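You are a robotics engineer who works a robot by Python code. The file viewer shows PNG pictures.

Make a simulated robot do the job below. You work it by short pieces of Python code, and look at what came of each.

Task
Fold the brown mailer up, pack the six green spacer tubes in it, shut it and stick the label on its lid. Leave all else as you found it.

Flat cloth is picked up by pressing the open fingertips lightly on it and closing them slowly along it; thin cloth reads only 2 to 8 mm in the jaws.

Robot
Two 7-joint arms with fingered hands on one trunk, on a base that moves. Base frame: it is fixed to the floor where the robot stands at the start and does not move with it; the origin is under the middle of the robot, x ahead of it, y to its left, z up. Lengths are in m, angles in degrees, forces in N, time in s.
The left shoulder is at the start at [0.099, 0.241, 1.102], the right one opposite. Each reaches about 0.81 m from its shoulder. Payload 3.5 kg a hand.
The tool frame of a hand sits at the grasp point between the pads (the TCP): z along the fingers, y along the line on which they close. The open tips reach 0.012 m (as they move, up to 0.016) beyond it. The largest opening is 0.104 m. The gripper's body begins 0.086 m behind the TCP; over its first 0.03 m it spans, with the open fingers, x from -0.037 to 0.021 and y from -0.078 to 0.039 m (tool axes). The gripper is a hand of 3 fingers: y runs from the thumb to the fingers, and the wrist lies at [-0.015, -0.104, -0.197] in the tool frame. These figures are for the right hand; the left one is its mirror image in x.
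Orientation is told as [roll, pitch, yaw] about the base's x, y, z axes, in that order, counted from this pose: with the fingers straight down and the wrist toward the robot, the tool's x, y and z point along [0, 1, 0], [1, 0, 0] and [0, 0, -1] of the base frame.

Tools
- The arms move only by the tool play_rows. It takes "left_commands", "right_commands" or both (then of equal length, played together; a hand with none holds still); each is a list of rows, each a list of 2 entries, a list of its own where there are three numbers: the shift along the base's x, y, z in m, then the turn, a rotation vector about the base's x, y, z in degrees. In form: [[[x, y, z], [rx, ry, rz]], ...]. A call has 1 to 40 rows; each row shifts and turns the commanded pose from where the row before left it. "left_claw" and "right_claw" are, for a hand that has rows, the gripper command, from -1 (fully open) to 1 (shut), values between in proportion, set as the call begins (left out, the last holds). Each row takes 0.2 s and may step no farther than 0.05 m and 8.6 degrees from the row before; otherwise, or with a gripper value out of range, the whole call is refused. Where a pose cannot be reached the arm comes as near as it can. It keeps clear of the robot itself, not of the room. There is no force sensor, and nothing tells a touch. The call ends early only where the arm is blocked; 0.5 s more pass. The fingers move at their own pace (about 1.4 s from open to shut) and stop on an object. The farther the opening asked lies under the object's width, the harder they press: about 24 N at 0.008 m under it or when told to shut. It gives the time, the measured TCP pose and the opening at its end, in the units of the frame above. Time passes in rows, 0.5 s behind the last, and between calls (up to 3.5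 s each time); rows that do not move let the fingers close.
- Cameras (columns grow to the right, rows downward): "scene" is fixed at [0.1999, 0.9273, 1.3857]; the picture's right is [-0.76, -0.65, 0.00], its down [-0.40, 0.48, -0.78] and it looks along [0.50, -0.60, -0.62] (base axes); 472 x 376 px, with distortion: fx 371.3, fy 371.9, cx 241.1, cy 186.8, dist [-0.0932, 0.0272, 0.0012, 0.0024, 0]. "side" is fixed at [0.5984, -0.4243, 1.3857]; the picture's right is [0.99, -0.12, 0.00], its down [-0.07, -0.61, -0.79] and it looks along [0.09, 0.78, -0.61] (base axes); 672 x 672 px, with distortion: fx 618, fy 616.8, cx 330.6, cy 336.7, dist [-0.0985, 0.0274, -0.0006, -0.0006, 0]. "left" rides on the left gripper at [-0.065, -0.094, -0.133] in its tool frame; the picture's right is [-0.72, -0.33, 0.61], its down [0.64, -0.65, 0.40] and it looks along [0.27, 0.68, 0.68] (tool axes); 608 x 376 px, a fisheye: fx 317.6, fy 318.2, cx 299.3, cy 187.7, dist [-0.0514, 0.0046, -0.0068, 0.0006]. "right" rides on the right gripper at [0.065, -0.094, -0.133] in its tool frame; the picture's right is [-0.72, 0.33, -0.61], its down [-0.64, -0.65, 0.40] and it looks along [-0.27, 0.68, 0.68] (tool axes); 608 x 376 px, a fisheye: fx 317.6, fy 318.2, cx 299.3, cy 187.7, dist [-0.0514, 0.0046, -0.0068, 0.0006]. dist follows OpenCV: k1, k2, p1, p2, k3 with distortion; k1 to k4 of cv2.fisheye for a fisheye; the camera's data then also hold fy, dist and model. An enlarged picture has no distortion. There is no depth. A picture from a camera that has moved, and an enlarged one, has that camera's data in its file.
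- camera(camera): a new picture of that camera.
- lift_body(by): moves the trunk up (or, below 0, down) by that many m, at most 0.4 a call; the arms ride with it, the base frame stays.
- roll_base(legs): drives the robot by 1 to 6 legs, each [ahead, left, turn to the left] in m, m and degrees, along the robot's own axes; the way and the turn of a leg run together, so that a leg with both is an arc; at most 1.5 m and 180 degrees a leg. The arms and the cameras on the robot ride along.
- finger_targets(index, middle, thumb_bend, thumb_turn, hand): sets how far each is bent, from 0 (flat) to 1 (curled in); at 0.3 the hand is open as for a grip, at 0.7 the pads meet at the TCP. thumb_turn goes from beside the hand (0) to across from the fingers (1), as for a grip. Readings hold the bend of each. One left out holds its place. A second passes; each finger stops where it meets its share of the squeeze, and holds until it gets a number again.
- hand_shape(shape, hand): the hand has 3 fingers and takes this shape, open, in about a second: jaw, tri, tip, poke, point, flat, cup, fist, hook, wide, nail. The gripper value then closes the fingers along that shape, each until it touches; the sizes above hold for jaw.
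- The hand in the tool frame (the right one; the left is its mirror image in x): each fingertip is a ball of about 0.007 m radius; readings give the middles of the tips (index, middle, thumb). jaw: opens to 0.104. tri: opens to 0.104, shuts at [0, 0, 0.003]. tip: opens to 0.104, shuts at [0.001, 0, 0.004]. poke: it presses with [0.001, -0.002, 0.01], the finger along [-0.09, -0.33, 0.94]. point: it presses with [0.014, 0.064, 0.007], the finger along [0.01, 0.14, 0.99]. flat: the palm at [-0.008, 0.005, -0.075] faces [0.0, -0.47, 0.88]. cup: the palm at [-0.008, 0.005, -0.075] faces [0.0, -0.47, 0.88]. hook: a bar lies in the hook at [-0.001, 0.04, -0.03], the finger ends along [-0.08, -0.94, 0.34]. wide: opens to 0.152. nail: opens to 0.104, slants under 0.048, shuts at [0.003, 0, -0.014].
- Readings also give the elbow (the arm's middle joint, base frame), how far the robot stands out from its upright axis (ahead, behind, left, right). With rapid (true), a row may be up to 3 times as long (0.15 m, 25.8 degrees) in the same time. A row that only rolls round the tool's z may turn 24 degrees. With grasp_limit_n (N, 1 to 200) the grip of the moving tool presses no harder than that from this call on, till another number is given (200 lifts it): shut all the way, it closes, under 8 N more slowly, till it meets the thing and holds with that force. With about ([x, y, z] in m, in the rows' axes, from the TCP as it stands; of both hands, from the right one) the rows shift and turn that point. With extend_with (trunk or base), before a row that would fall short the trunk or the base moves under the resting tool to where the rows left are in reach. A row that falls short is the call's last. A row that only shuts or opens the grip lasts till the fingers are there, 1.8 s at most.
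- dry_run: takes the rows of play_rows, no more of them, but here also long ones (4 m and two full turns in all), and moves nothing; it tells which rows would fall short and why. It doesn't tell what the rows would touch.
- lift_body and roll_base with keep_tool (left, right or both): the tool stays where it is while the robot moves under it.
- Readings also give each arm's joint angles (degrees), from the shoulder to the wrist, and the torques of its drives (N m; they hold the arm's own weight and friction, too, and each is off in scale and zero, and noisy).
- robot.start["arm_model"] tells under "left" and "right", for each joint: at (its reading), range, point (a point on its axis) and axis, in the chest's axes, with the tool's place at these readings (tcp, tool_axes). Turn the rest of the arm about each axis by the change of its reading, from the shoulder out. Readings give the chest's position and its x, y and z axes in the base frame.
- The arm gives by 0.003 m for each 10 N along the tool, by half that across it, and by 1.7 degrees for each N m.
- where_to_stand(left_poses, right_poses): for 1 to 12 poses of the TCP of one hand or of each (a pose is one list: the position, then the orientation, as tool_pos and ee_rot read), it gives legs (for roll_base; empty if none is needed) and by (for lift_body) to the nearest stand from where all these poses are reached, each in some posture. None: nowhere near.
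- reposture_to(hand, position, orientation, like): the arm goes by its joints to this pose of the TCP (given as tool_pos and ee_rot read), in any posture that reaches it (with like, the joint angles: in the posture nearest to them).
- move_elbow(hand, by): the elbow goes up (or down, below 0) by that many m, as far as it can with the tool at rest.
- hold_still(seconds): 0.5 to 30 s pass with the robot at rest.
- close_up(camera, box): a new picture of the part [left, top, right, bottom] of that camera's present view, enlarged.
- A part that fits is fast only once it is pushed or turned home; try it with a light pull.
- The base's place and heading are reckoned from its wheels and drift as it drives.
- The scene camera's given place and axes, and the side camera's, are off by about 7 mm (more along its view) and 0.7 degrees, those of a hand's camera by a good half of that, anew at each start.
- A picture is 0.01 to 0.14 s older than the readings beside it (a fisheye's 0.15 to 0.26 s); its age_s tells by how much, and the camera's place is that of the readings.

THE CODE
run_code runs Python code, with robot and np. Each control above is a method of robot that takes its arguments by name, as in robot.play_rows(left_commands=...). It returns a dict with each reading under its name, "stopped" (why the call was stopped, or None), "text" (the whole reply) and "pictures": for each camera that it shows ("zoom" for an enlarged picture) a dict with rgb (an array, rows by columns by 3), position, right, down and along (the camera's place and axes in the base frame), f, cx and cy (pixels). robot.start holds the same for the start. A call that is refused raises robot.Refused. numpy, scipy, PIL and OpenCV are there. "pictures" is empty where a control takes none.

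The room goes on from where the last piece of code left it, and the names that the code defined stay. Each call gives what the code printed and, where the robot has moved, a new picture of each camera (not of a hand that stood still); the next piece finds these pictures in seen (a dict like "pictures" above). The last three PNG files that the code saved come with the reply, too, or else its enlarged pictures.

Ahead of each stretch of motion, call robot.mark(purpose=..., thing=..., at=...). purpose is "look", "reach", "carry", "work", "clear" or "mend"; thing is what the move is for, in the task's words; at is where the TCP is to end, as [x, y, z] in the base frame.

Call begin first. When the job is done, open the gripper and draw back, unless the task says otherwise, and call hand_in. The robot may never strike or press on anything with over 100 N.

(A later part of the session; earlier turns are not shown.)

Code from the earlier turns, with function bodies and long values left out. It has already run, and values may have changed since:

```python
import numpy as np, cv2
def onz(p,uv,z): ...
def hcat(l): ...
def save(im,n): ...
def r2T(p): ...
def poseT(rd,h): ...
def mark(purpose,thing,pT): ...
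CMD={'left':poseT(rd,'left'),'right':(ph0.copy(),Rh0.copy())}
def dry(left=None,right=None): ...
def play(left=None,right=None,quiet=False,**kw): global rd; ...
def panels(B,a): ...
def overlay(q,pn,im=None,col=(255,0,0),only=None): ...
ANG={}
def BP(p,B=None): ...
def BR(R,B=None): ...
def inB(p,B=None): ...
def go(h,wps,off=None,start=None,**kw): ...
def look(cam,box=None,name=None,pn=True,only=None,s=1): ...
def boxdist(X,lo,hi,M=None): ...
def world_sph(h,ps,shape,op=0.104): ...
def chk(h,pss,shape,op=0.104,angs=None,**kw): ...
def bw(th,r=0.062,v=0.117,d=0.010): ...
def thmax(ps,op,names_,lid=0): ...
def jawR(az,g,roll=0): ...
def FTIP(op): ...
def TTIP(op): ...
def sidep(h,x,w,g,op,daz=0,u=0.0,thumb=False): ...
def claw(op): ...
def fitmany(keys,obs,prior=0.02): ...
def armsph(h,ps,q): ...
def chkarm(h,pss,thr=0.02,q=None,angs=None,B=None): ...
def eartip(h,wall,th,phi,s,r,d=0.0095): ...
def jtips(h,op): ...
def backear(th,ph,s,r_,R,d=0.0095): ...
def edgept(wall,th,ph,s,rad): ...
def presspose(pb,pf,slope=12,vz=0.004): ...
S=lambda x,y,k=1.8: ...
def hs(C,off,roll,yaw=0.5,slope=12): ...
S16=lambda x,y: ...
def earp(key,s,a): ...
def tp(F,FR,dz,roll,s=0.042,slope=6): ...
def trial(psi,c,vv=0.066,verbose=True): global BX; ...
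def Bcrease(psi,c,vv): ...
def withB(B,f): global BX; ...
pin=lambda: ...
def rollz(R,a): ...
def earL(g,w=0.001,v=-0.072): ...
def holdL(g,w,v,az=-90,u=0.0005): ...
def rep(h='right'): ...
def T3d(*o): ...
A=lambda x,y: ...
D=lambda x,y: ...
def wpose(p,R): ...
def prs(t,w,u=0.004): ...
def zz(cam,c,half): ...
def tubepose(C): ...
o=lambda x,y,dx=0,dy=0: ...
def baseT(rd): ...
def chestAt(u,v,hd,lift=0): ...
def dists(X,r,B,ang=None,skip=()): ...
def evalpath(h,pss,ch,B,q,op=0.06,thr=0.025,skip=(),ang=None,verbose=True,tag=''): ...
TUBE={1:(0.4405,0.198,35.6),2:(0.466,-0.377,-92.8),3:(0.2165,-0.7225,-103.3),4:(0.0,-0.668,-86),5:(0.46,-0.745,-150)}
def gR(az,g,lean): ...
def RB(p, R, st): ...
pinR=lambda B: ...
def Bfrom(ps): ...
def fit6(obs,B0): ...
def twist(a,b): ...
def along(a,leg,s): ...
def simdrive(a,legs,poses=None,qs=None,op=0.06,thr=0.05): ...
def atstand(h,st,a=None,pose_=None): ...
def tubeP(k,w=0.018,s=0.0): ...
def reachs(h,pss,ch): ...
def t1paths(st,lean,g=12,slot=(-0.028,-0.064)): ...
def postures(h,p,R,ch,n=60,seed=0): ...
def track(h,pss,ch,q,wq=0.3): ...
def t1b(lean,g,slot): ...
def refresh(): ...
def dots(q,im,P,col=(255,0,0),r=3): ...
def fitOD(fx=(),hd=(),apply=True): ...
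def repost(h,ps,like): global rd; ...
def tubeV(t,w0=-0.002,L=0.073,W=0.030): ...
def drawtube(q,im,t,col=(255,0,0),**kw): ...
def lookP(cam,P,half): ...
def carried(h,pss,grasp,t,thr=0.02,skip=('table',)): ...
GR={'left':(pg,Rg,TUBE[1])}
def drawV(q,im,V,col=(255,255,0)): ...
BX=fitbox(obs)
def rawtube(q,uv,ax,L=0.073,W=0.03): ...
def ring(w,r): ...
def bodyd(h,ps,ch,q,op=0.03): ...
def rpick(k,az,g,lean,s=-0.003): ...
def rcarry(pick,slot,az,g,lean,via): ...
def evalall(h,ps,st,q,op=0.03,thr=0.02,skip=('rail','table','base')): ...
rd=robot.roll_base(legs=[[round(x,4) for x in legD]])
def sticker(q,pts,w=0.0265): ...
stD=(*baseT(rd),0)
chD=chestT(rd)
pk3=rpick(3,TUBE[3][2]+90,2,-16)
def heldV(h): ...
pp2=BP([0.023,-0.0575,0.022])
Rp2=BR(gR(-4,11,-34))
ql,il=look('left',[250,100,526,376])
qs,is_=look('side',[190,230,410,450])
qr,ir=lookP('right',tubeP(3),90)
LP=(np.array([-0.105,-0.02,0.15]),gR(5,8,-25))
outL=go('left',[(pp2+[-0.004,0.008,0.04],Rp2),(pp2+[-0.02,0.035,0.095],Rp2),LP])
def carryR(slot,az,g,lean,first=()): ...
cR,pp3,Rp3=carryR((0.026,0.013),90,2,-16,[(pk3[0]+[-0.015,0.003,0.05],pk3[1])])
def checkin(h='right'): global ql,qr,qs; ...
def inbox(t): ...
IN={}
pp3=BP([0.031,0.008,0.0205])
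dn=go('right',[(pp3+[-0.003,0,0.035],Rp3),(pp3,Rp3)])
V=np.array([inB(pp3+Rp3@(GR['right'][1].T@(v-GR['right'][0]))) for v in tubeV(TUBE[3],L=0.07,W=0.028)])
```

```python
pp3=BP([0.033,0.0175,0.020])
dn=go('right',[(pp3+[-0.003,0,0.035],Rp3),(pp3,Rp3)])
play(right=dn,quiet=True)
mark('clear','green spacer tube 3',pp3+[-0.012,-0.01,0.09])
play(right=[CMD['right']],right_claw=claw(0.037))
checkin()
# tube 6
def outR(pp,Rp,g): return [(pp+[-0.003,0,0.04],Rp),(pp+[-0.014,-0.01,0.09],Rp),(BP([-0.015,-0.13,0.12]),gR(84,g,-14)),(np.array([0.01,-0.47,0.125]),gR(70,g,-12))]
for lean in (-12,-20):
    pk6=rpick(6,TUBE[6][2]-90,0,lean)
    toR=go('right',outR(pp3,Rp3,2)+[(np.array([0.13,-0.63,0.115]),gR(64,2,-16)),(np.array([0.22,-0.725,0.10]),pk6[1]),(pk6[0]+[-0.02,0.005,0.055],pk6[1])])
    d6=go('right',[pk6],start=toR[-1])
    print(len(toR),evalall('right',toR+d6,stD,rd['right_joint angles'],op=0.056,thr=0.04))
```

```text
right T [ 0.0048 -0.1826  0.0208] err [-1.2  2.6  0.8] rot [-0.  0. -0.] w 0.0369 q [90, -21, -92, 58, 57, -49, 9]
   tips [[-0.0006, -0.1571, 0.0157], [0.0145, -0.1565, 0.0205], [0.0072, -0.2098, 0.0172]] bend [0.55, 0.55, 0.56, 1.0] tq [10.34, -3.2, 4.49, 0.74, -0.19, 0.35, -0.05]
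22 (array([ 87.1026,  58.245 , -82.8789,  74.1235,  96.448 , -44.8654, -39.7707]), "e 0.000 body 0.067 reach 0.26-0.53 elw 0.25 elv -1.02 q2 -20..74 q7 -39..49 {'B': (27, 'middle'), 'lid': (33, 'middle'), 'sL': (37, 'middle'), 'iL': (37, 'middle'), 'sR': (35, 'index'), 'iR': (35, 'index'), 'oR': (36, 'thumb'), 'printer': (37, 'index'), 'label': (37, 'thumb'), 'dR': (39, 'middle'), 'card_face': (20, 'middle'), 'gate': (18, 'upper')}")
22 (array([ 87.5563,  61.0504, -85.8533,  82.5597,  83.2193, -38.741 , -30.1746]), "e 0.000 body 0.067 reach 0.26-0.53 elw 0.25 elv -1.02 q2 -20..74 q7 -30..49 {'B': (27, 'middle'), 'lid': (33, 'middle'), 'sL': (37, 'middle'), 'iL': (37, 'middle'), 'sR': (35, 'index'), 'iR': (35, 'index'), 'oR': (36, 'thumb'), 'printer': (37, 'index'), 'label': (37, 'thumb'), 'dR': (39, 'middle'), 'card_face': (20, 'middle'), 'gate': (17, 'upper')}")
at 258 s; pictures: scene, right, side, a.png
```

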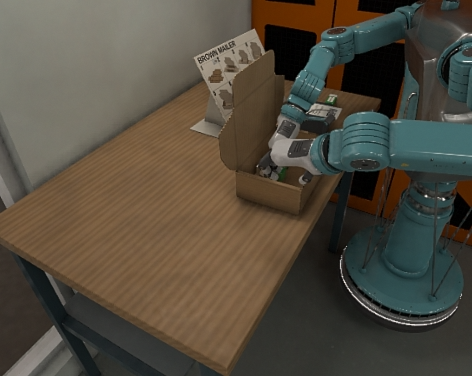

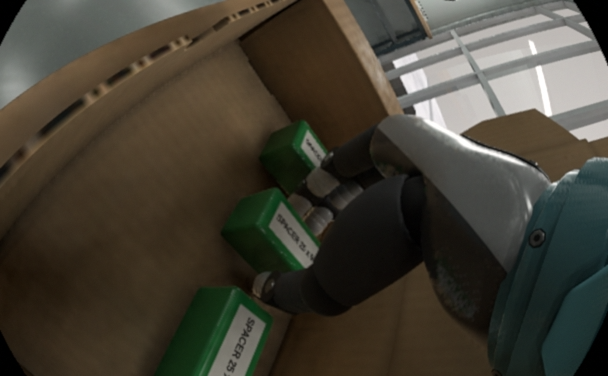

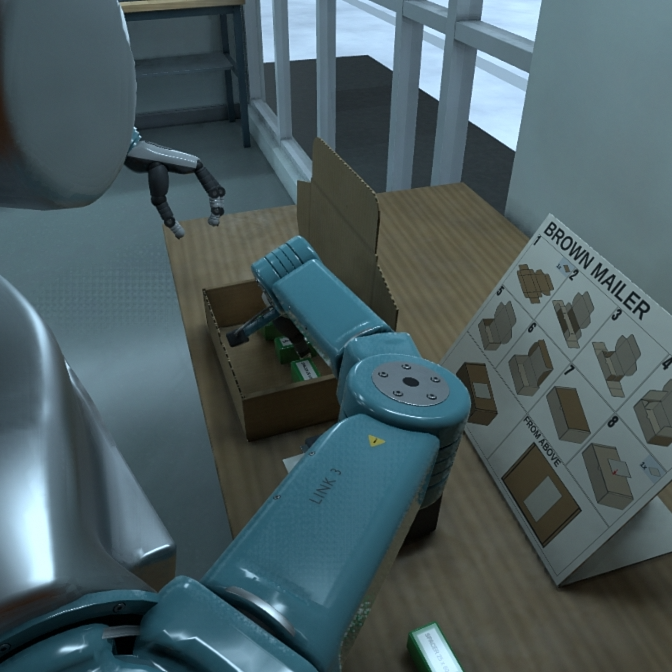

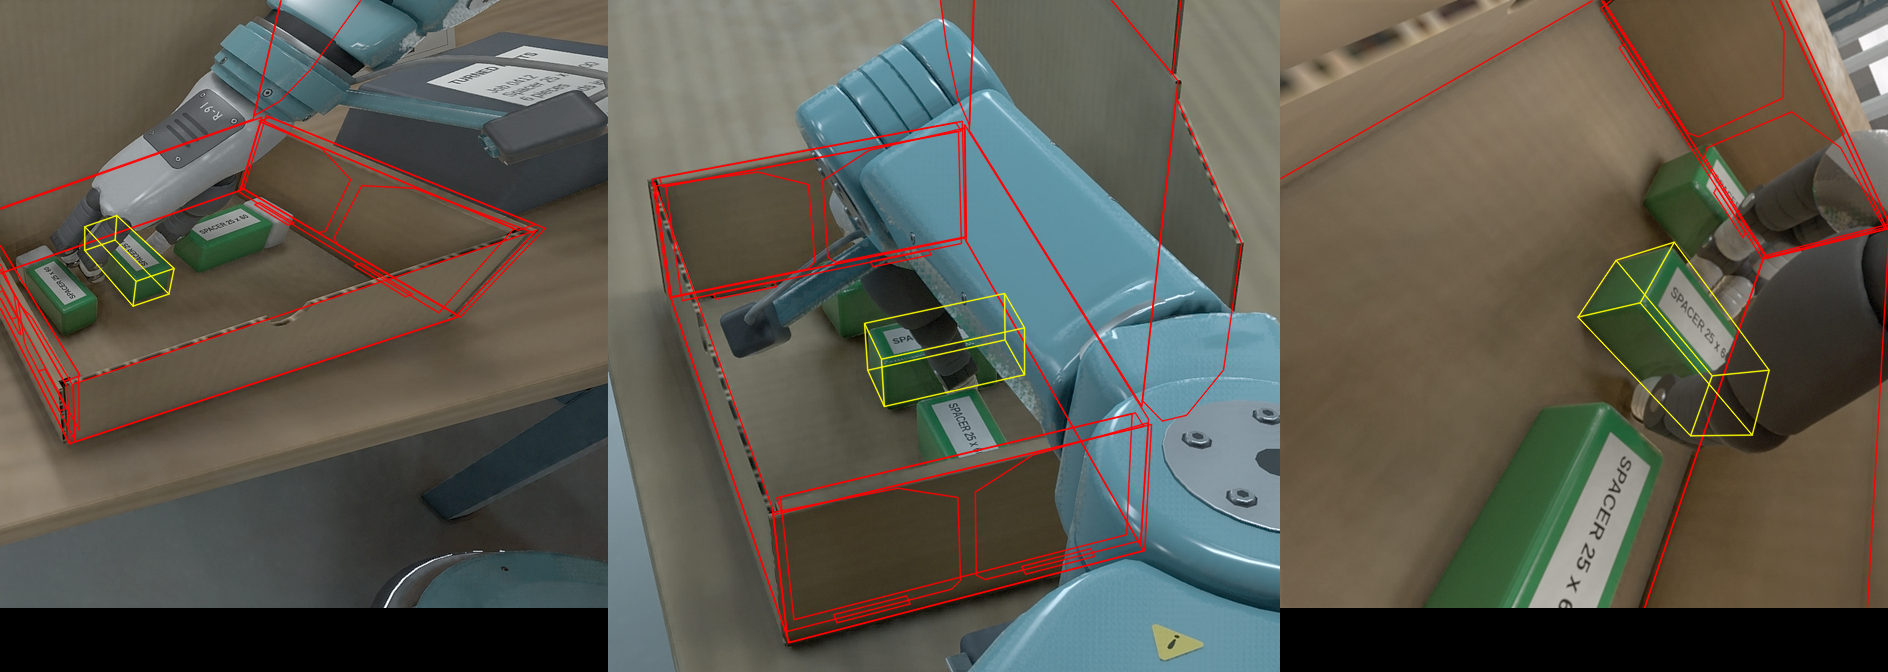

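```python
pk6=rpick(6,TUBE[6][2]-90,0,-10)
for azm in (20,35):
    toR=go('right',outR(pp3,Rp3,2)[:3]+[(np.array([0.015,-0.46,0.125]),gR(55,2,-10)),(np.array([0.13,-0.63,0.115]),gR(azm,0,-10)),(np.array([0.23,-0.725,0.10]),gR(azm+15,0,-10)),(pk6[0]+[-0.02,0.005,0.055],gR(58,0,-10))])
    d6=go('right',[pk6],start=toR[-1])
    q,s=evalall('right',toR+d6,stD,rd['right_joint angles'],op=0.056,thr=0.03); print(len(toR),q.round(0),s)
    print(track('right',toR+d6,chD,rd['right_joint angles'])[2][:,3,1].round(2))
pp6=BP([-0.031,-0.06,0.0205]); Rp6=BR(gR(90,0,-10))
bk=go('right',[(pk6[0]+[-0.015,0.005,0.05],pk6[1]),(np.array([0.22,-0.72,0.11]),gR(45,0,-10)),(np.array([0.115,-0.62,0.125]),gR(35,0,-10)),(np.array([0.0,-0.46,0.13]),gR(60,0,-8)),(pp6+[-0.002,-0.012,0.095],Rp6),(pp6,Rp6)],start=pk6)
print(evalall('right',bk,stD,q,op=0.035,thr=0.03)); carried('right',bk,pk6,TUBE[6],0.03)
```

```text
23 [ 87.  57. -82.  72.  99. -47. -42.] e 0.000 body 0.066 reach 0.27-0.53 elw 0.25 elv -1.00 q2 -20..69 q7 -41..72 {'B': (27, 'middle'), 'dR': (24, 'middle'), 'card_face': (18, 'middle')}
[-0.58 -0.58 -0.59 -0.61 -0.64 -0.67 -0.7  -0.72 -0.74 -0.77 -0.8  -0.83 -0.86 -0.88 -0.91 -0.93 -0.97 -0.99 -1.   -1.   -1.   -0.99 -0.98 -0.97 -0.96]
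22 [ 86.  57. -81.  72.  99. -47. -42.] e 0.000 body 0.066 reach 0.27-0.53 elw 0.25 elv -1.01 q2 -20..71 q7 -41..65 {'B': (27, 'middle'), 'dR': (24, 'middle'), 'card_face': (14, 'middle'), 'gate': (26, 'upper')}
[-0.58 -0.58 -0.59 -0.61 -0.64 -0.67 -0.7  -0.72 -0.74 -0.77 -0.8  -0.84 -0.87 -0.91 -0.93 -0.96 -0.99 -1.01 -1.01 -1.   -0.99 -0.98 -0.97 -0.96]
(array([ 91.7765,  -7.5476, -95.6186,  89.8399,  52.7205, -56.8645,  29.7954]), "e 0.000 body 0.067 reach 0.27-0.50 elw 0.24 elv -1.01 q2 -7..71 q7 -38..64 {'gate': (27, 'upper'), 'card_face': (26, 'middle'), 'sR': (12, 'thumb'), 'iR': (12, 'thumb'), 'F': (15, 'index'), 'oR': (21, 'thumb')}")
tube {'sR': (0.028, 16), 'iR': (0.028, 16), 'F': (0.005, 19), 'base': (-0.001, 20)}
at 258 s; pictures: none, as the robot has not moved
```

```python
toR=go('right',outR(pp3,Rp3,2)[:3]+[(np.array([0.005,-0.46,0.125]),gR(55,2,-10)),(np.array([0.125,-0.645,0.115]),gR(20,0,-10)),(np.array([0.23,-0.737,0.10]),gR(35,0,-10)),(pk6[0]+[-0.018,0.0,0.06],gR(58,0,-10))])
q,s=evalall('right',toR,stD,rd['right_joint angles'],op=0.038,thr=0.04); print(len(toR),s)
r=dry(right=toR)
if 'every row' in r['text']:
    mark('reach','green spacer tube 4',pk6[0])
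    play(right=toR); print(r2T(rd['right_elbow']))
    qr,ir=lookP('right',tubeP(6),70); q5,i5=lookP('right',tubeP(5),60)
    ql,il=lookP('left',BP([0.01,0,0.02]),80)
    save(hcat([drawtube(qr,ir,TUBE[6],L=0.071,W=0.029),drawtube(q5,i5,TUBE[5],L=0.071,W=0.029),il]),'a.png')
```

```text
23 e 0.000 body 0.063 reach 0.26-0.53 elw 0.25 elv -1.01 q2 -20..71 q7 -24..72 {'B': (27, 'middle'), 'lid': (33, 'middle'), 'sR': (34, 'index'), 'iR': (35, 'index'), 'oR': (34, 'index'), 'printer': (37, 'index'), 'label': (37, 'index'), 'dR': (36, 'middle'), 'card_face': (34, 'middle'), 'gate': (27, 'upper')}
DRY: every row is in reach
right fingertips at the last pose, as now bent (base frame): [[1.052, -0.176, 0.874], [1.067, -0.182, 0.877], [1.039, -0.228, 0.876]]
right T [ 0.3114 -0.749   0.078 ] err [0.8 0.7 1. ] rot [0.4 0.1 0. ] w 0.0368 q [92, 63, -80, 84, 91, -52, -25]
   tips [[0.3207, -0.7247, 0.0727], [0.3338, -0.7336, 0.0762], [0.2977, -0.7726, 0.0751]] bend [0.55, 0.56, 0.56, 1.0] tq [9.55, 2.38, 5.68, 0.59, 0.17, 0.4, -0.06]
[ 0.0028 -0.9767  0.277 ]
at 263 s; pictures: scene, right, side, a.png
```

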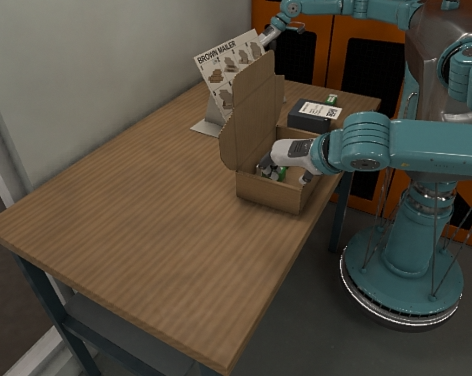

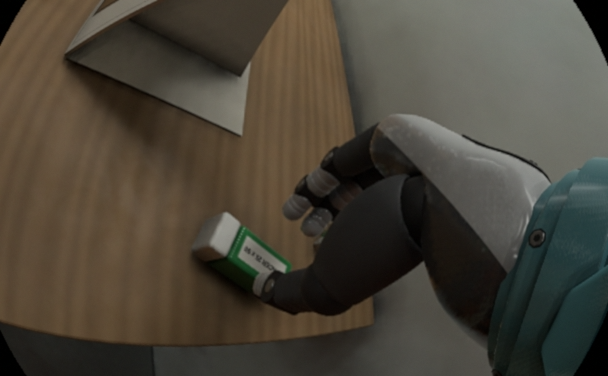

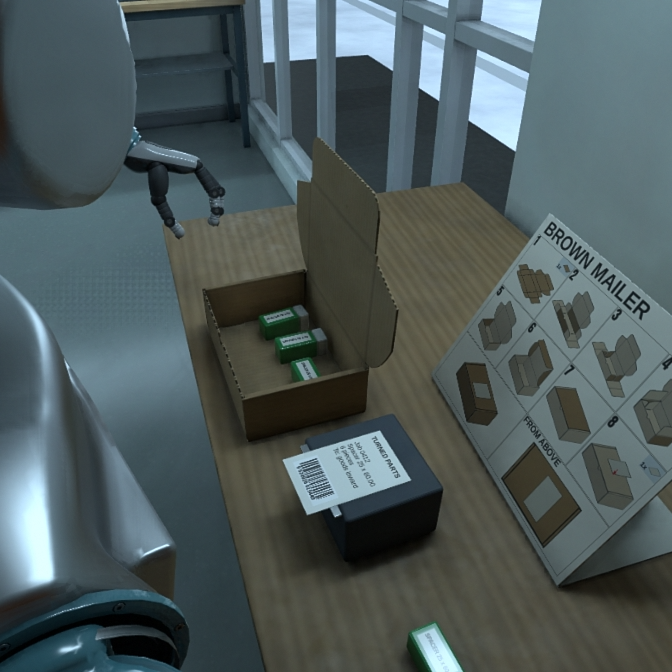

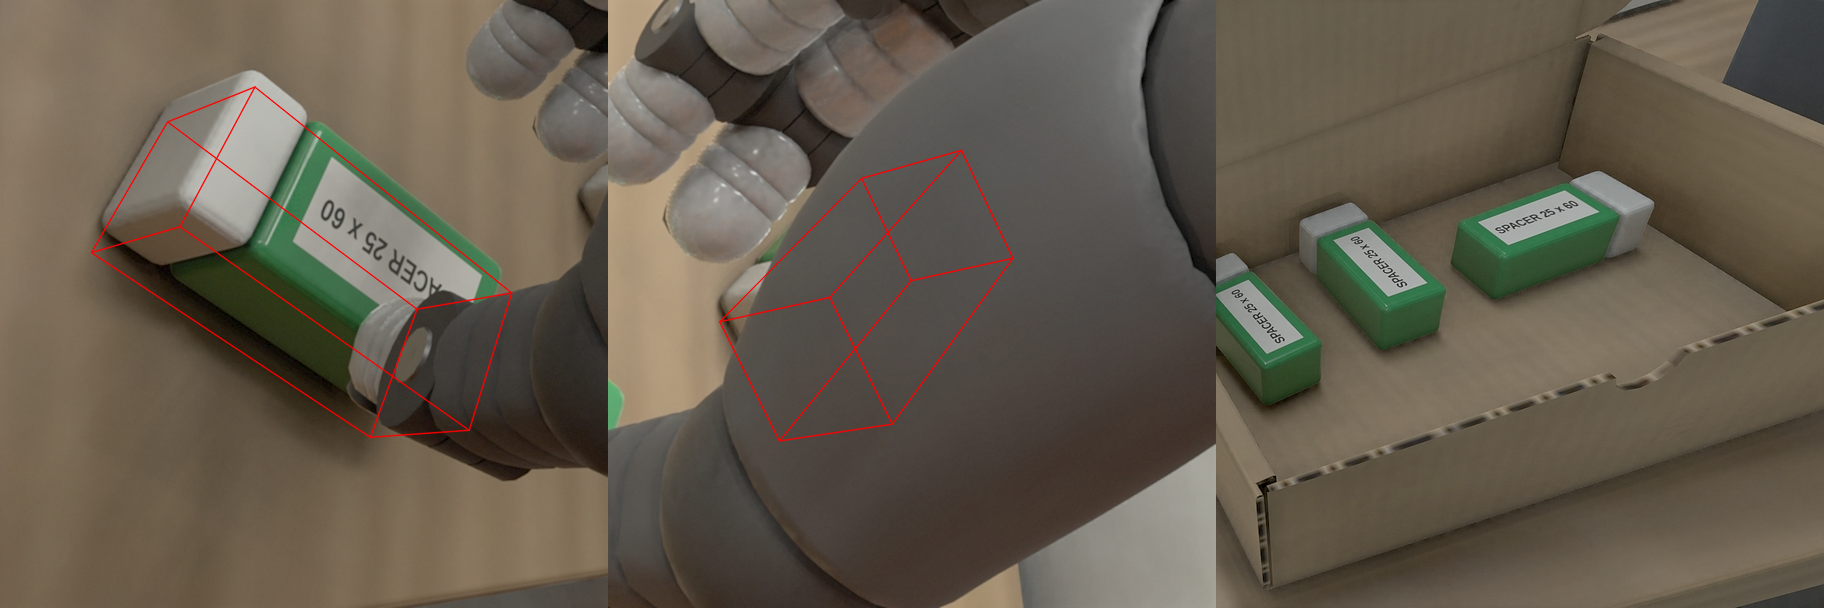

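```python
P=onz(qr,[(330,157),(293,241),(480,272)],0.0265); d=P[0]-P[2]; d/=np.linalg.norm(d); c=(P[0]+P[1])/2-d*(0.0213-0.0075)
TUBE[6]=(c[0],c[1],float(np.degrees(np.arctan2(d[1],d[0])))); print(TUBE[6])
IN[3]=sticker(ql,[(1389-1216,297),(1427-1216,280),(1335-1216,238),(1369-1216,228)],0.0285); inbox(IN[3])
IN[2]=sticker(ql,[(1486-1216,220),(1509-1216,245),(1567-1216,191),(1595-1216,211)],0.0285); inbox(IN[2])
pk6=rpick(6,TUBE[6][2]-90,0,-10,-0.002)
d6=go('right',[(pk6[0]+[-0.004,0,0.035],pk6[1]),pk6],n=4)
play(right=d6,right_claw=claw(0.056),quiet=True)
play(right=[CMD['right']],right_claw=1,grasp_limit_n=16)
GR['right']=(poseT(rd,'right')[0],CMD['right'][1],TUBE[6])
qr,ir=lookP('right',tubeP(6),90); save(drawtube(qr,ir,TUBE[6],L=0.071,W=0.029),'a.png')
bk=go('right',[(pk6[0]+[-0.015,0.0,0.05],pk6[1]),(np.array([0.22,-0.732,0.11]),gR(38,0,-10)),(np.array([0.115,-0.635,0.125]),gR(25,0,-10)),(np.array([0.0,-0.46,0.13]),gR(58,0,-8)),(pp6+[-0.002,-0.01,0.095],Rp6)])
print(evalall('right',bk,stD,rd['right_joint angles'],op=0.03,thr=0.035)); carried('right',bk,pk6,TUBE[6],0.035); dry(right=bk);
```

```text
(np.float64(0.3265463063748037), np.float64(-0.7435394147714972), 154.51031600292836)
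len 0.0428 wid 0.0192 (0.0123, -0.1874, 1.7)
   box: centre [0.0392 0.0151] axis -0.2 u 0.004 0.074 v 0.001 0.029
len 0.0409 wid 0.0184 (0.0008, -0.2676, -86.0)
   box: centre [ 0.0251 -0.0647] axis -87.9 u 0.01 0.04 v -0.1 -0.029
right T [ 0.3262 -0.7432  0.0168] err [-2.2  1.2 -0.2] rot [ 0.2 -0.1 -0.1] w 0.0233 q [85, 57, -78, 72, 98, -48, -42]
   tips [[0.3288, -0.7239, 0.0116], [0.3453, -0.7312, 0.0151], [0.318, -0.7627, 0.014]] bend [0.61, 0.61, 0.6, 1.0] tq [10.73, 3.46, 5.18, 0.59, 0.27, 0.34, -0.05]
(array([100.5526,  -5.8942, -86.081 ,  95.2043,  62.5325, -65.6062,  28.2843]), "e 0.000 body 0.066 reach 0.26-0.50 elw 0.26 elv -1.01 q2 -5..72 q7 -39..69 {'gate': (24, 'upper'), 'sR': (34, 'thumb'), 'iR': (34, 'thumb')}")
tube {'label': (0.033, 15), 'printer': (0.035, 15), 'oR': (0.028, 17), 'sR': (0.027, 18), 'iR': (0.027, 18), 'F': (0.024, 19)}
DRY: every row is in reach
right fingertips at the last pose, as now bent (base frame): [[0.582, 0.204, 0.912], [0.598, 0.209, 0.915], [0.596, 0.167, 0.914]]
at 266 s; pictures: scene, right, side, a.png
```

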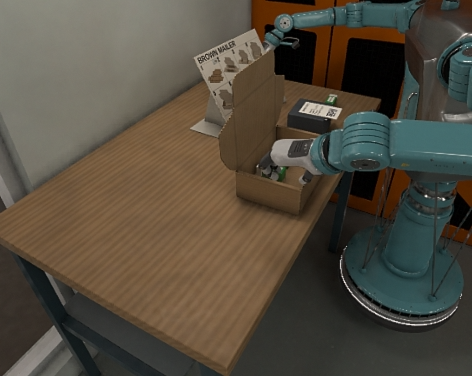

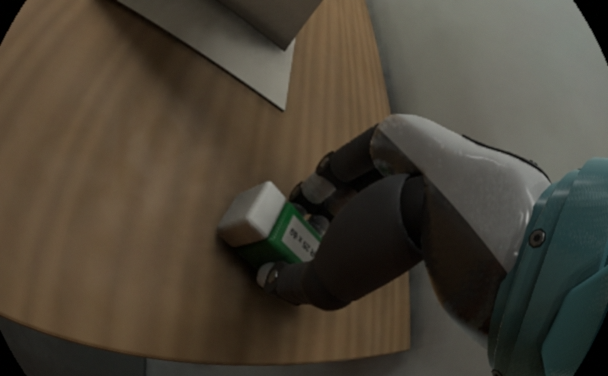

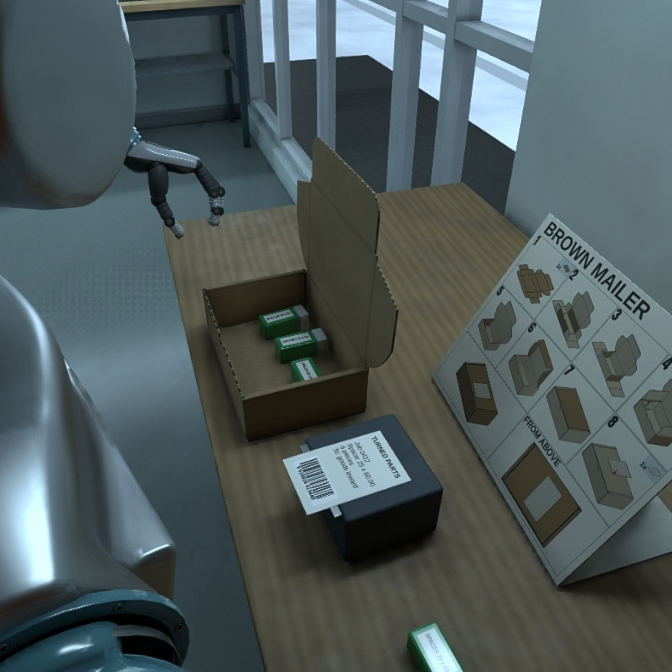

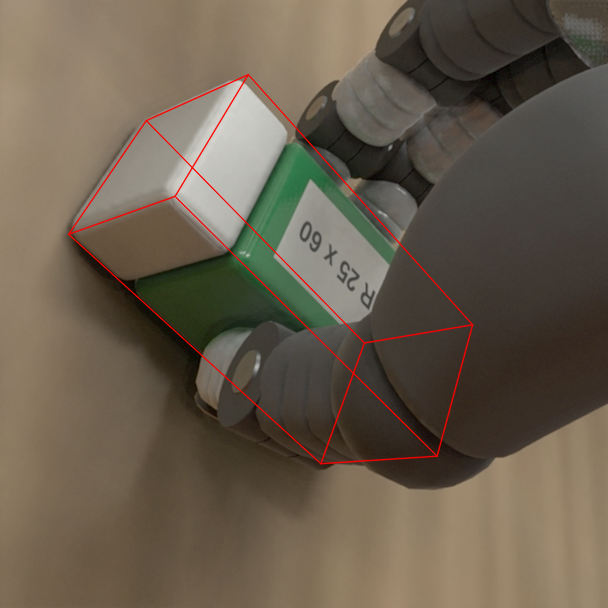

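```python
mark('carry','green spacer tube 4',pp6)
play(right=bk)
checkin()
def boxspan(h,p,R):
    g_=GR[h]; V=np.array([inB(p+R@(g_[1].T@(v-g_[0]))) for v in tubeV(g_[2],L=0.07,W=0.028)]); print('span',V.min(0).round(4),V.max(0).round(4))
boxspan('right',pp6,Rp6)
```

```text
right T [-0.0584 -0.2739  0.1172] err [-1.   0.8  1.7] rot [-0.   0.1 -0.3] w 0.0237 q [103, -6, -88, 95, 64, -64, 30]
   tips [[-0.0649, -0.2556, 0.112], [-0.0473, -0.2564, 0.1148], [-0.0568, -0.295, 0.1145]] bend [0.62, 0.62, 0.6, 1.0] tq [9.88, 0.62, 5.79, -0.11, -0.48, 0.38, -0.01]
span [-0.0655 -0.0741  0.0017] [ 0.0045 -0.0461  0.0297]
at 270 s; pictures: scene, right, side, a.png
```

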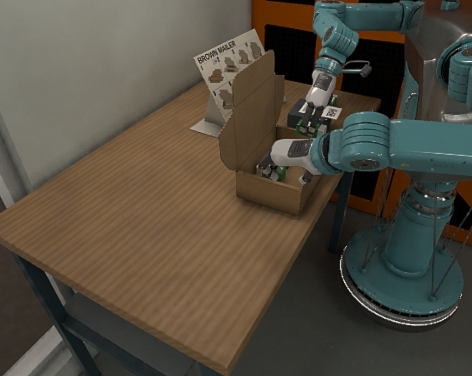

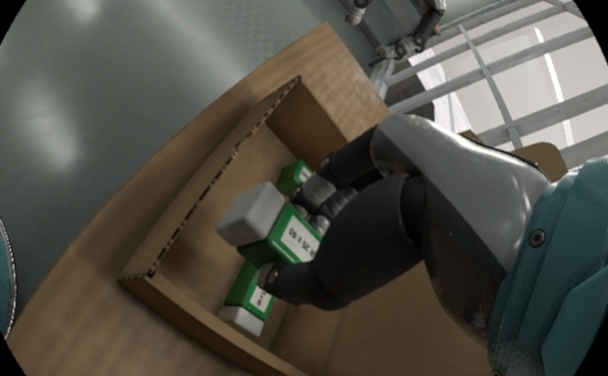

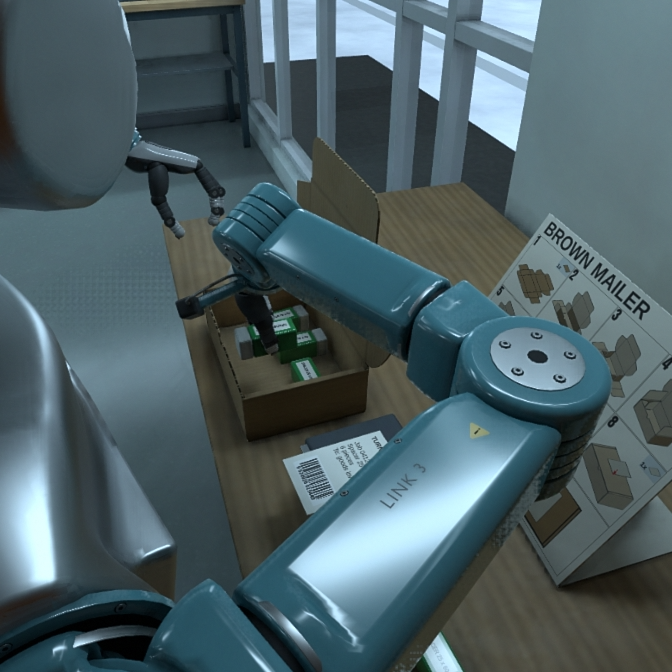

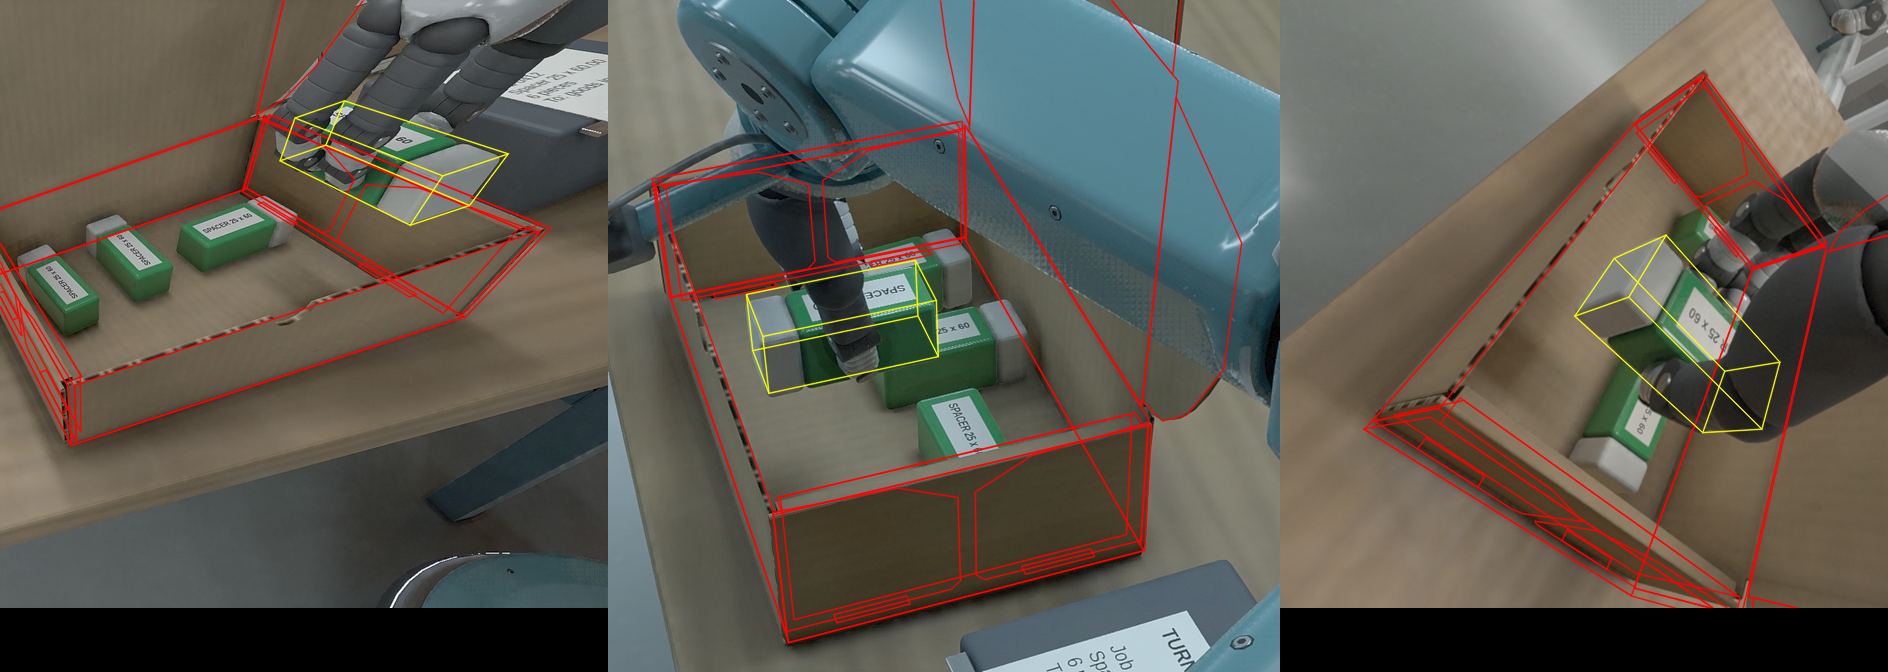

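```python
pp6=BP([-0.0315,-0.062,0.0205]); pp6b=BP([-0.022,-0.062,0.0198])
dn=go('right',[(pp6+[0,0,0.035],Rp6),(pp6,Rp6)],n=4)+[(pp6b,Rp6)]
play(right=dn,quiet=True)
mark('clear','green spacer tube 4',pp6b+[0,0,0.09])
play(right=[CMD['right']],right_claw=claw(0.037))
checkin()
for az_,g_,l_ in ((-53.9,6,35),(-45,8,32),(-40,10,30)):
    pk5=rpick(5,az_,g_,l_,0.002)
    toR=go('right',[(pp6b+[0,0.002,0.04],Rp6),(pp6b+[-0.002,-0.005,0.095],Rp6),(np.array([0.0,-0.45,0.13]),gR(52,2,-4)),(np.array([0.125,-0.64,0.115]),gR(10,2,8)),(np.array([0.28,-0.735,0.10]),gR(-22,g_,22)),(pk5[0]+[-0.045,-0.025,0.055],pk5[1])])
    d5=go('right',[pk5],start=toR[-1])
    q,s=evalall('right',toR+d5,stD,rd['right_joint angles'],op=0.05,thr=0.035); print(len(toR),q.round(0),s,reachs('right',[pk5],chD))
```

```text
right T [-0.0447 -0.2679  0.0197] err [ 1.7 -1.4 -0.1] rot [ 0.3  0.1 -0.5] w 0.0355 q [88, -6, -92, 89, 51, -59, 26]
   tips [[-0.0508, -0.2421, 0.0149], [-0.0337, -0.2413, 0.0177], [-0.0431, -0.2955, 0.0158]] bend [0.55, 0.56, 0.56, 1.0] tq [9.87, -2.55, 5.34, 1.2, -0.28, 0.28, -0.04]
24 [ 80.  31. -73.  53.  19. -62. 123.] e 0.000 body 0.072 reach 0.25-0.54 elw 0.20 elv -1.01 q2 -6..71 q7 24..124 {'F': (28, 'index'), 'oR': (23, 'thumb'), 'sR': (14, 'thumb'), 'iR': (14, 'thumb'), 'dR': (29, 'middle'), 'card_face': (10, 'cam'), 'gate': (26, 'upper')} [0.5456]
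23 [ 80.  34. -73.  55.  22. -58. 115.] e 0.000 body 0.072 reach 0.25-0.54 elw 0.21 elv -1.01 q2 -6..71 q7 24..116 {'F': (28, 'index'), 'oR': (23, 'thumb'), 'sR': (14, 'thumb'), 'iR': (14, 'thumb'), 'dR': (29, 'middle'), 'card_face': (11, 'cam'), 'gate': (25, 'upper')} [0.5424]
23 [ 80.  35. -74.  56.  22. -56. 111.] e 0.000 body 0.072 reach 0.25-0.54 elw 0.21 elv -1.01 q2 -6..71 q7 24..112 {'F': (28, 'index'), 'oR': (23, 'thumb'), 'sR': (14, 'thumb'), 'iR': (14, 'thumb'), 'dR': (29, 'middle'), 'card_face': (10, 'cam'), 'gate': (25, 'upper')} [0.5411]
at 273 s; pictures: scene, right, side, a.png
```

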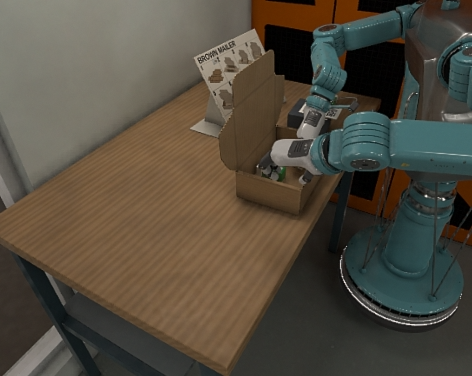

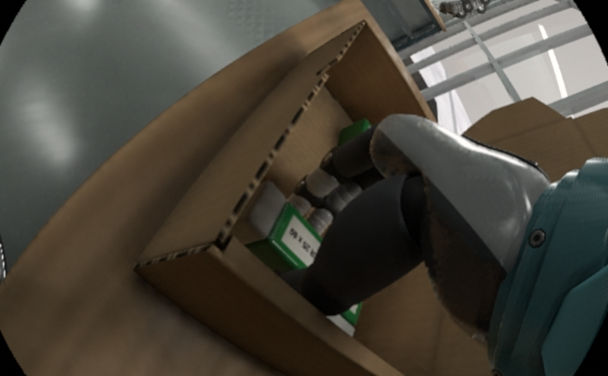

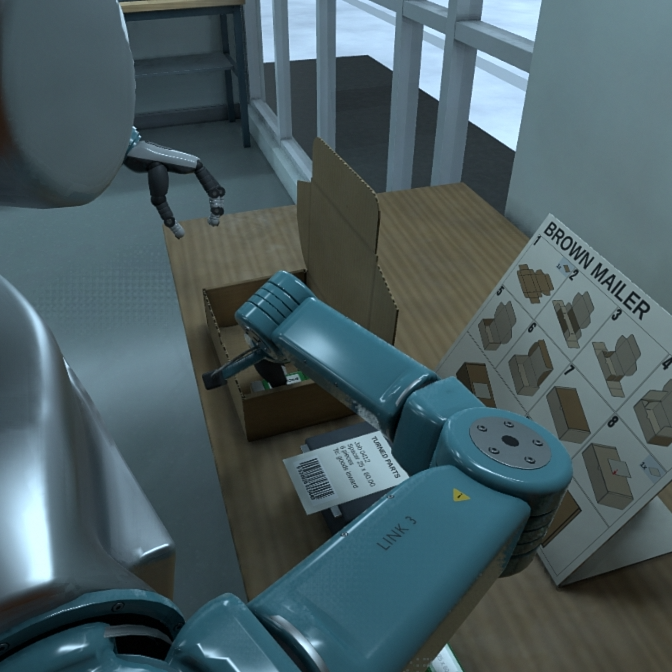

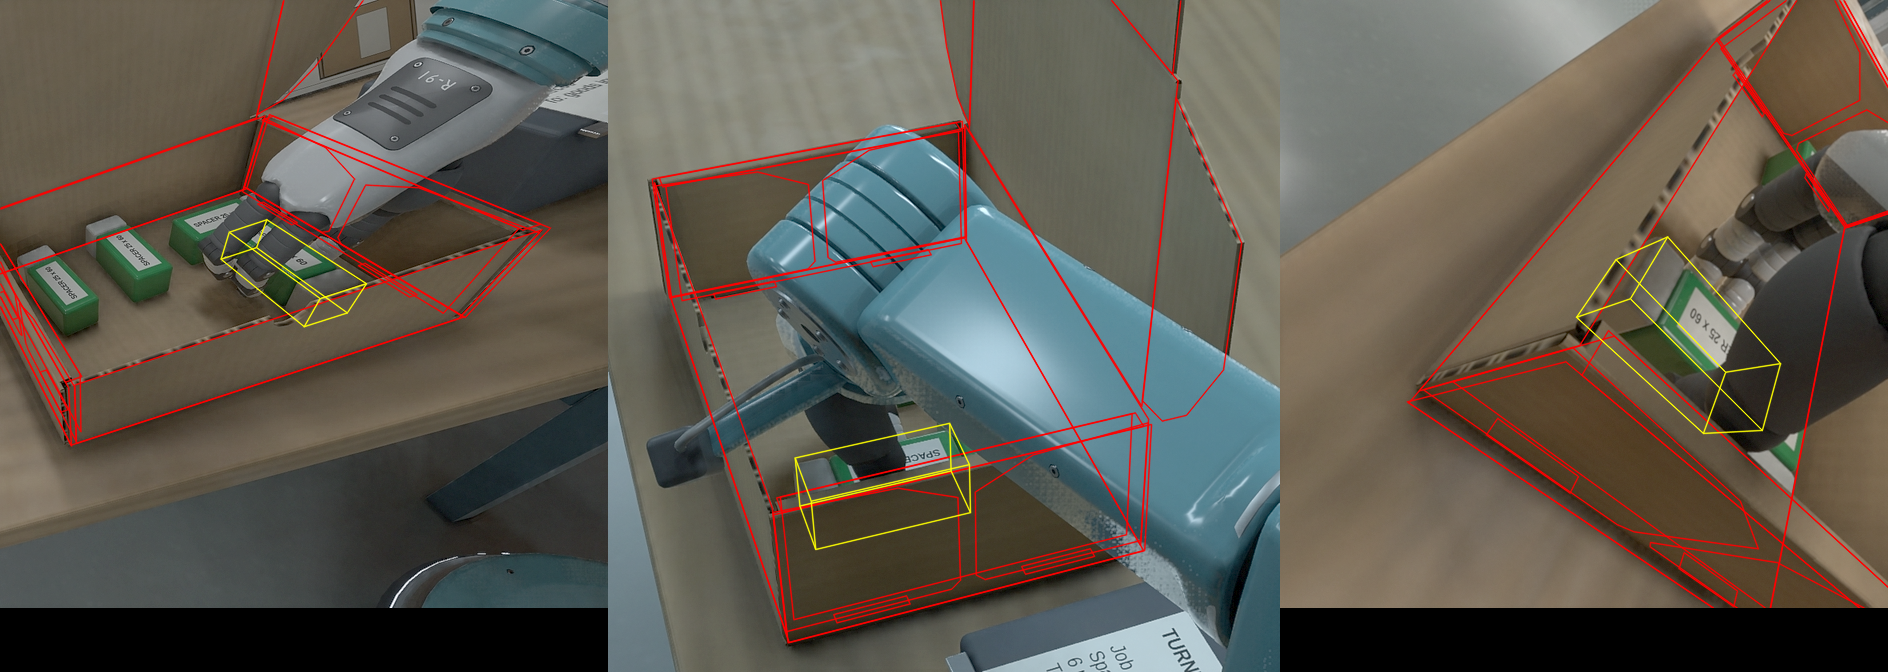

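```python
def rowclear(h,ps,q,ch,op=0.04,keys=('card_face','card_back','card_strut2','gate','wall')):
    for i,p in enumerate(ps):
        q,w,e=evalpath(h,[p],ch,BX,q,op=op,thr=0.045,verbose=False)
        w={k:(int(v[0]*1000),v[1]) for k,v in w.items() if k in keys}
        if w: print(i,p[0].round(3),w)
pk5=rpick(5,-48,6,33,0.002)
toR=go('right',[(pp6b+[0,0.002,0.04],Rp6),(pp6b+[-0.002,-0.005,0.095],Rp6),(np.array([-0.005,-0.45,0.13]),gR(52,2,-4)),(np.array([0.125,-0.655,0.115]),gR(10,2,8)),(np.array([0.28,-0.775,0.09]),gR(-18,6,26)),(np.array([0.38,-0.765,0.075]),gR(-35,6,33)),(pk5[0]+[-0.025,-0.018,0.05],pk5[1])])
d5=go('right',[pk5],start=toR[-1])
q,s=evalall('right',toR+d5,stD,rd['right_joint angles'],op=0.04,thr=0.035); print(len(toR),q.round(0),s,reachs('right',[pk5],chD))
rowclear('right',toR+d5,rd['right_joint angles'],chD)
dry(right=toR+d5);
```

```text
25 [ 81.  33. -73.  54.  23. -58. 117.] e 0.000 body 0.067 reach 0.24-0.54 elw 0.21 elv -1.04 q2 -6..80 q7 24..116 {'F': (28, 'index'), 'oR': (26, 'thumb'), 'sR': (17, 'thumb'), 'iR': (17, 'thumb'), 'dR': (34, 'middle'), 'gate': (-2, 'upper'), 'card_face': (27, 'fore')} [0.5437]
14 [ 0.127 -0.657  0.115] {'gate': (44, 'upper')}
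15 [ 0.153 -0.687  0.111] {'gate': (21, 'upper')}
16 [ 0.182 -0.718  0.106] {'gate': (5, 'upper')}
17 [ 0.212 -0.746  0.101] {'gate': (-2, 'upper')}
18 [ 0.244 -0.766  0.096] {'gate': (-2, 'upper')}
19 [ 0.277 -0.775  0.09 ] {'gate': (5, 'upper')}
20 [ 0.314 -0.774  0.085] {'gate': (23, 'upper')}
23 [ 0.417 -0.746  0.069] {'card_face': (36, 'cam')}
24 [ 0.431 -0.733  0.067] {'card_face': (37, 'fore')}
25 [ 0.444 -0.724  0.042] {'card_face': (28, 'fore')}
26 [ 0.456 -0.715  0.017] {'card_face': (27, 'fore')}
DRY: every row is in reach
right fingertips at the last pose, as now bent (base frame): [[1.208, -0.151, 0.821], [1.199, -0.162, 0.811], [1.164, -0.121, 0.814]]
at 273 s; pictures: scene, side
```

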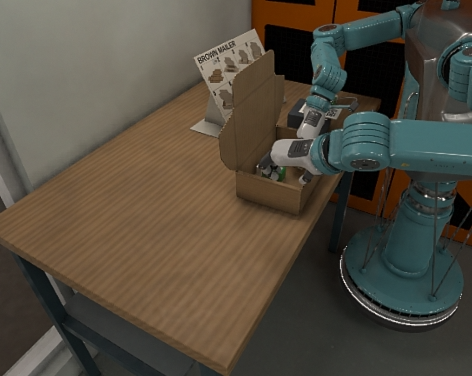

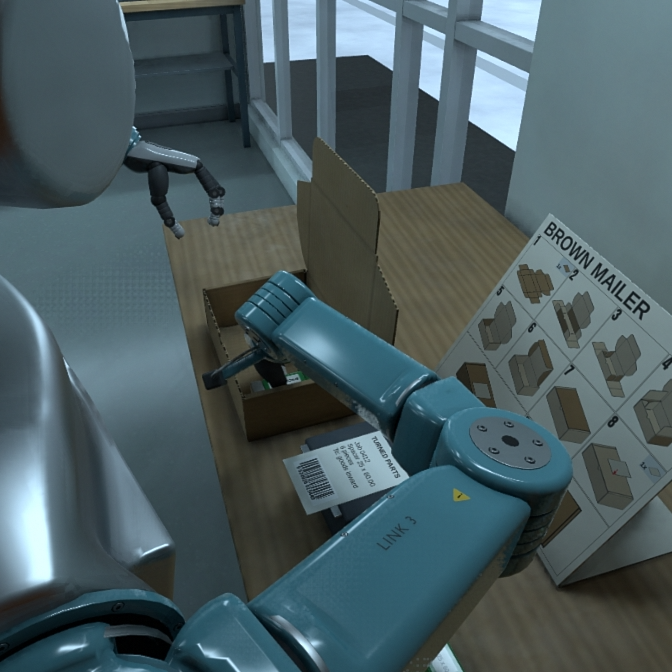

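```python
mid5=[(np.array([-0.005,-0.45,0.13]),gR(52,2,-4)),(np.array([0.13,-0.635,0.115]),gR(10,0,0)),(np.array([0.25,-0.725,0.095]),gR(-10,2,10)),(np.array([0.325,-0.765,0.085]),gR(-22,5,24)),(np.array([0.39,-0.765,0.075]),gR(-36,6,33))]
toR=go('right',[(pp6b+[0,0.002,0.04],Rp6),(pp6b+[-0.002,-0.005,0.095],Rp6)]+mid5+[(pk5[0]+[-0.025,-0.02,0.05],pk5[1])])
d5=go('right',[pk5],start=toR[-1])
q,s=evalall('right',toR+d5,stD,rd['right_joint angles'],op=0.04,thr=0.035); print(len(toR),q.round(0),s,reachs('right',[pk5],chD))
rowclear('right',toR+d5,rd['right_joint angles'],chD)
r=dry(right=toR+d5)
```

```text
25 [ 81.  33. -74.  54.  23. -58. 117.] e 0.000 body 0.068 reach 0.26-0.54 elw 0.21 elv -1.00 q2 -6..68 q7 24..116 {'F': (28, 'index'), 'oR': (26, 'thumb'), 'sR': (17, 'thumb'), 'iR': (17, 'thumb'), 'card_face': (27, 'index'), 'gate': (34, 'upper')} [0.5437]
13 [ 0.126 -0.631  0.116] {'card_face': (43, 'middle')}
14 [ 0.154 -0.657  0.111] {'card_face': (27, 'index')}
15 [ 0.186 -0.682  0.106] {'card_face': (33, 'index')}
18 [ 0.279 -0.745  0.091] {'gate': (37, 'upper')}
19 [ 0.308 -0.761  0.087] {'gate': (35, 'upper')}
20 [ 0.336 -0.765  0.083] {'gate': (44, 'upper')}
23 [ 0.418 -0.749  0.07 ] {'card_face': (39, 'cam')}
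24 [ 0.431 -0.735  0.067] {'card_face': (39, 'fore')}
25 [ 0.444 -0.725  0.042] {'card_face': (29, 'fore')}
26 [ 0.456 -0.715  0.017] {'card_face': (27, 'fore')}
DRY: every row is in reach
right fingertips at the last pose, as now bent (base frame): [[1.208, -0.15, 0.82], [1.199, -0.162, 0.811], [1.164, -0.121, 0.814]]
at 273 s; pictures: scene, side
```

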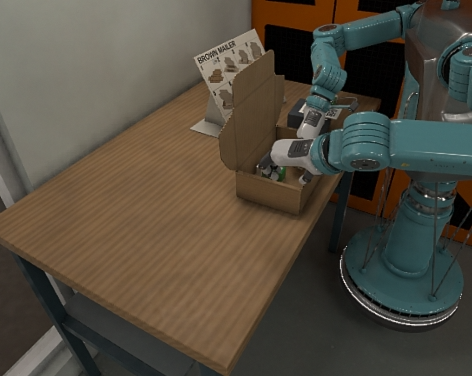

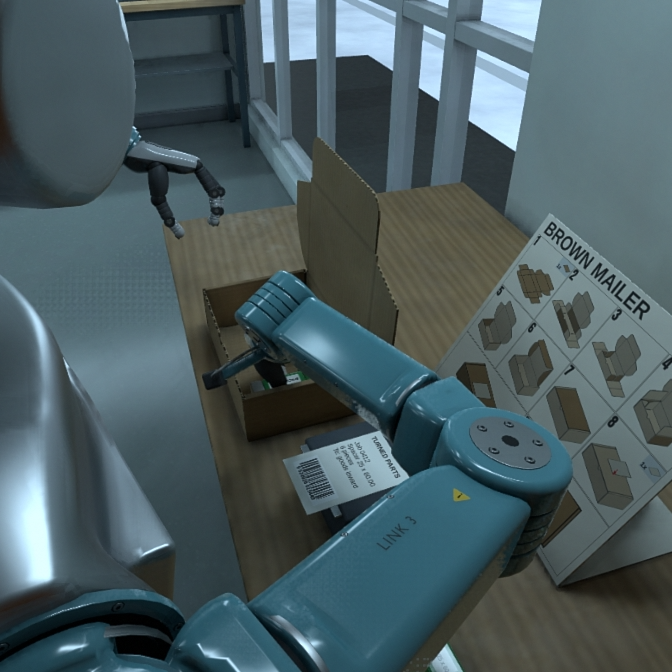

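```python
mark('reach','green spacer tube 5',pk5[0])
play(right=toR); print(r2T(rd['right_elbow']))
qr,ir=lookP('right',tubeP(5),70)
ql,il=lookP('left',BP([0.0,0,0.02]),95)
qs,is_=zz('side',(610,600),72); qc,ic=zz('scene',(250,45),50)
save(hcat([drawtube(qr,ir,TUBE[5],L=0.071,W=0.029),il,ic]),'a.png')
```

```text
right T [ 0.4329 -0.7335  0.0677] err [1.7 1.8 0.7] rot [ 0.1  0.1 -0.3] w 0.0355 q [82, 43, -71, 71, 25, -68, 116]
   tips [[0.4547, -0.7492, 0.0701], [0.4441, -0.7591, 0.0605], [0.4175, -0.711, 0.062]] bend [0.55, 0.56, 0.56, 1.0] tq [11.76, 3.23, 4.48, 1.62, -0.8, 0.1, -0.03]
[ 0.0443 -0.8898  0.2239]
at 278 s; pictures: scene, right, side, a.png
```

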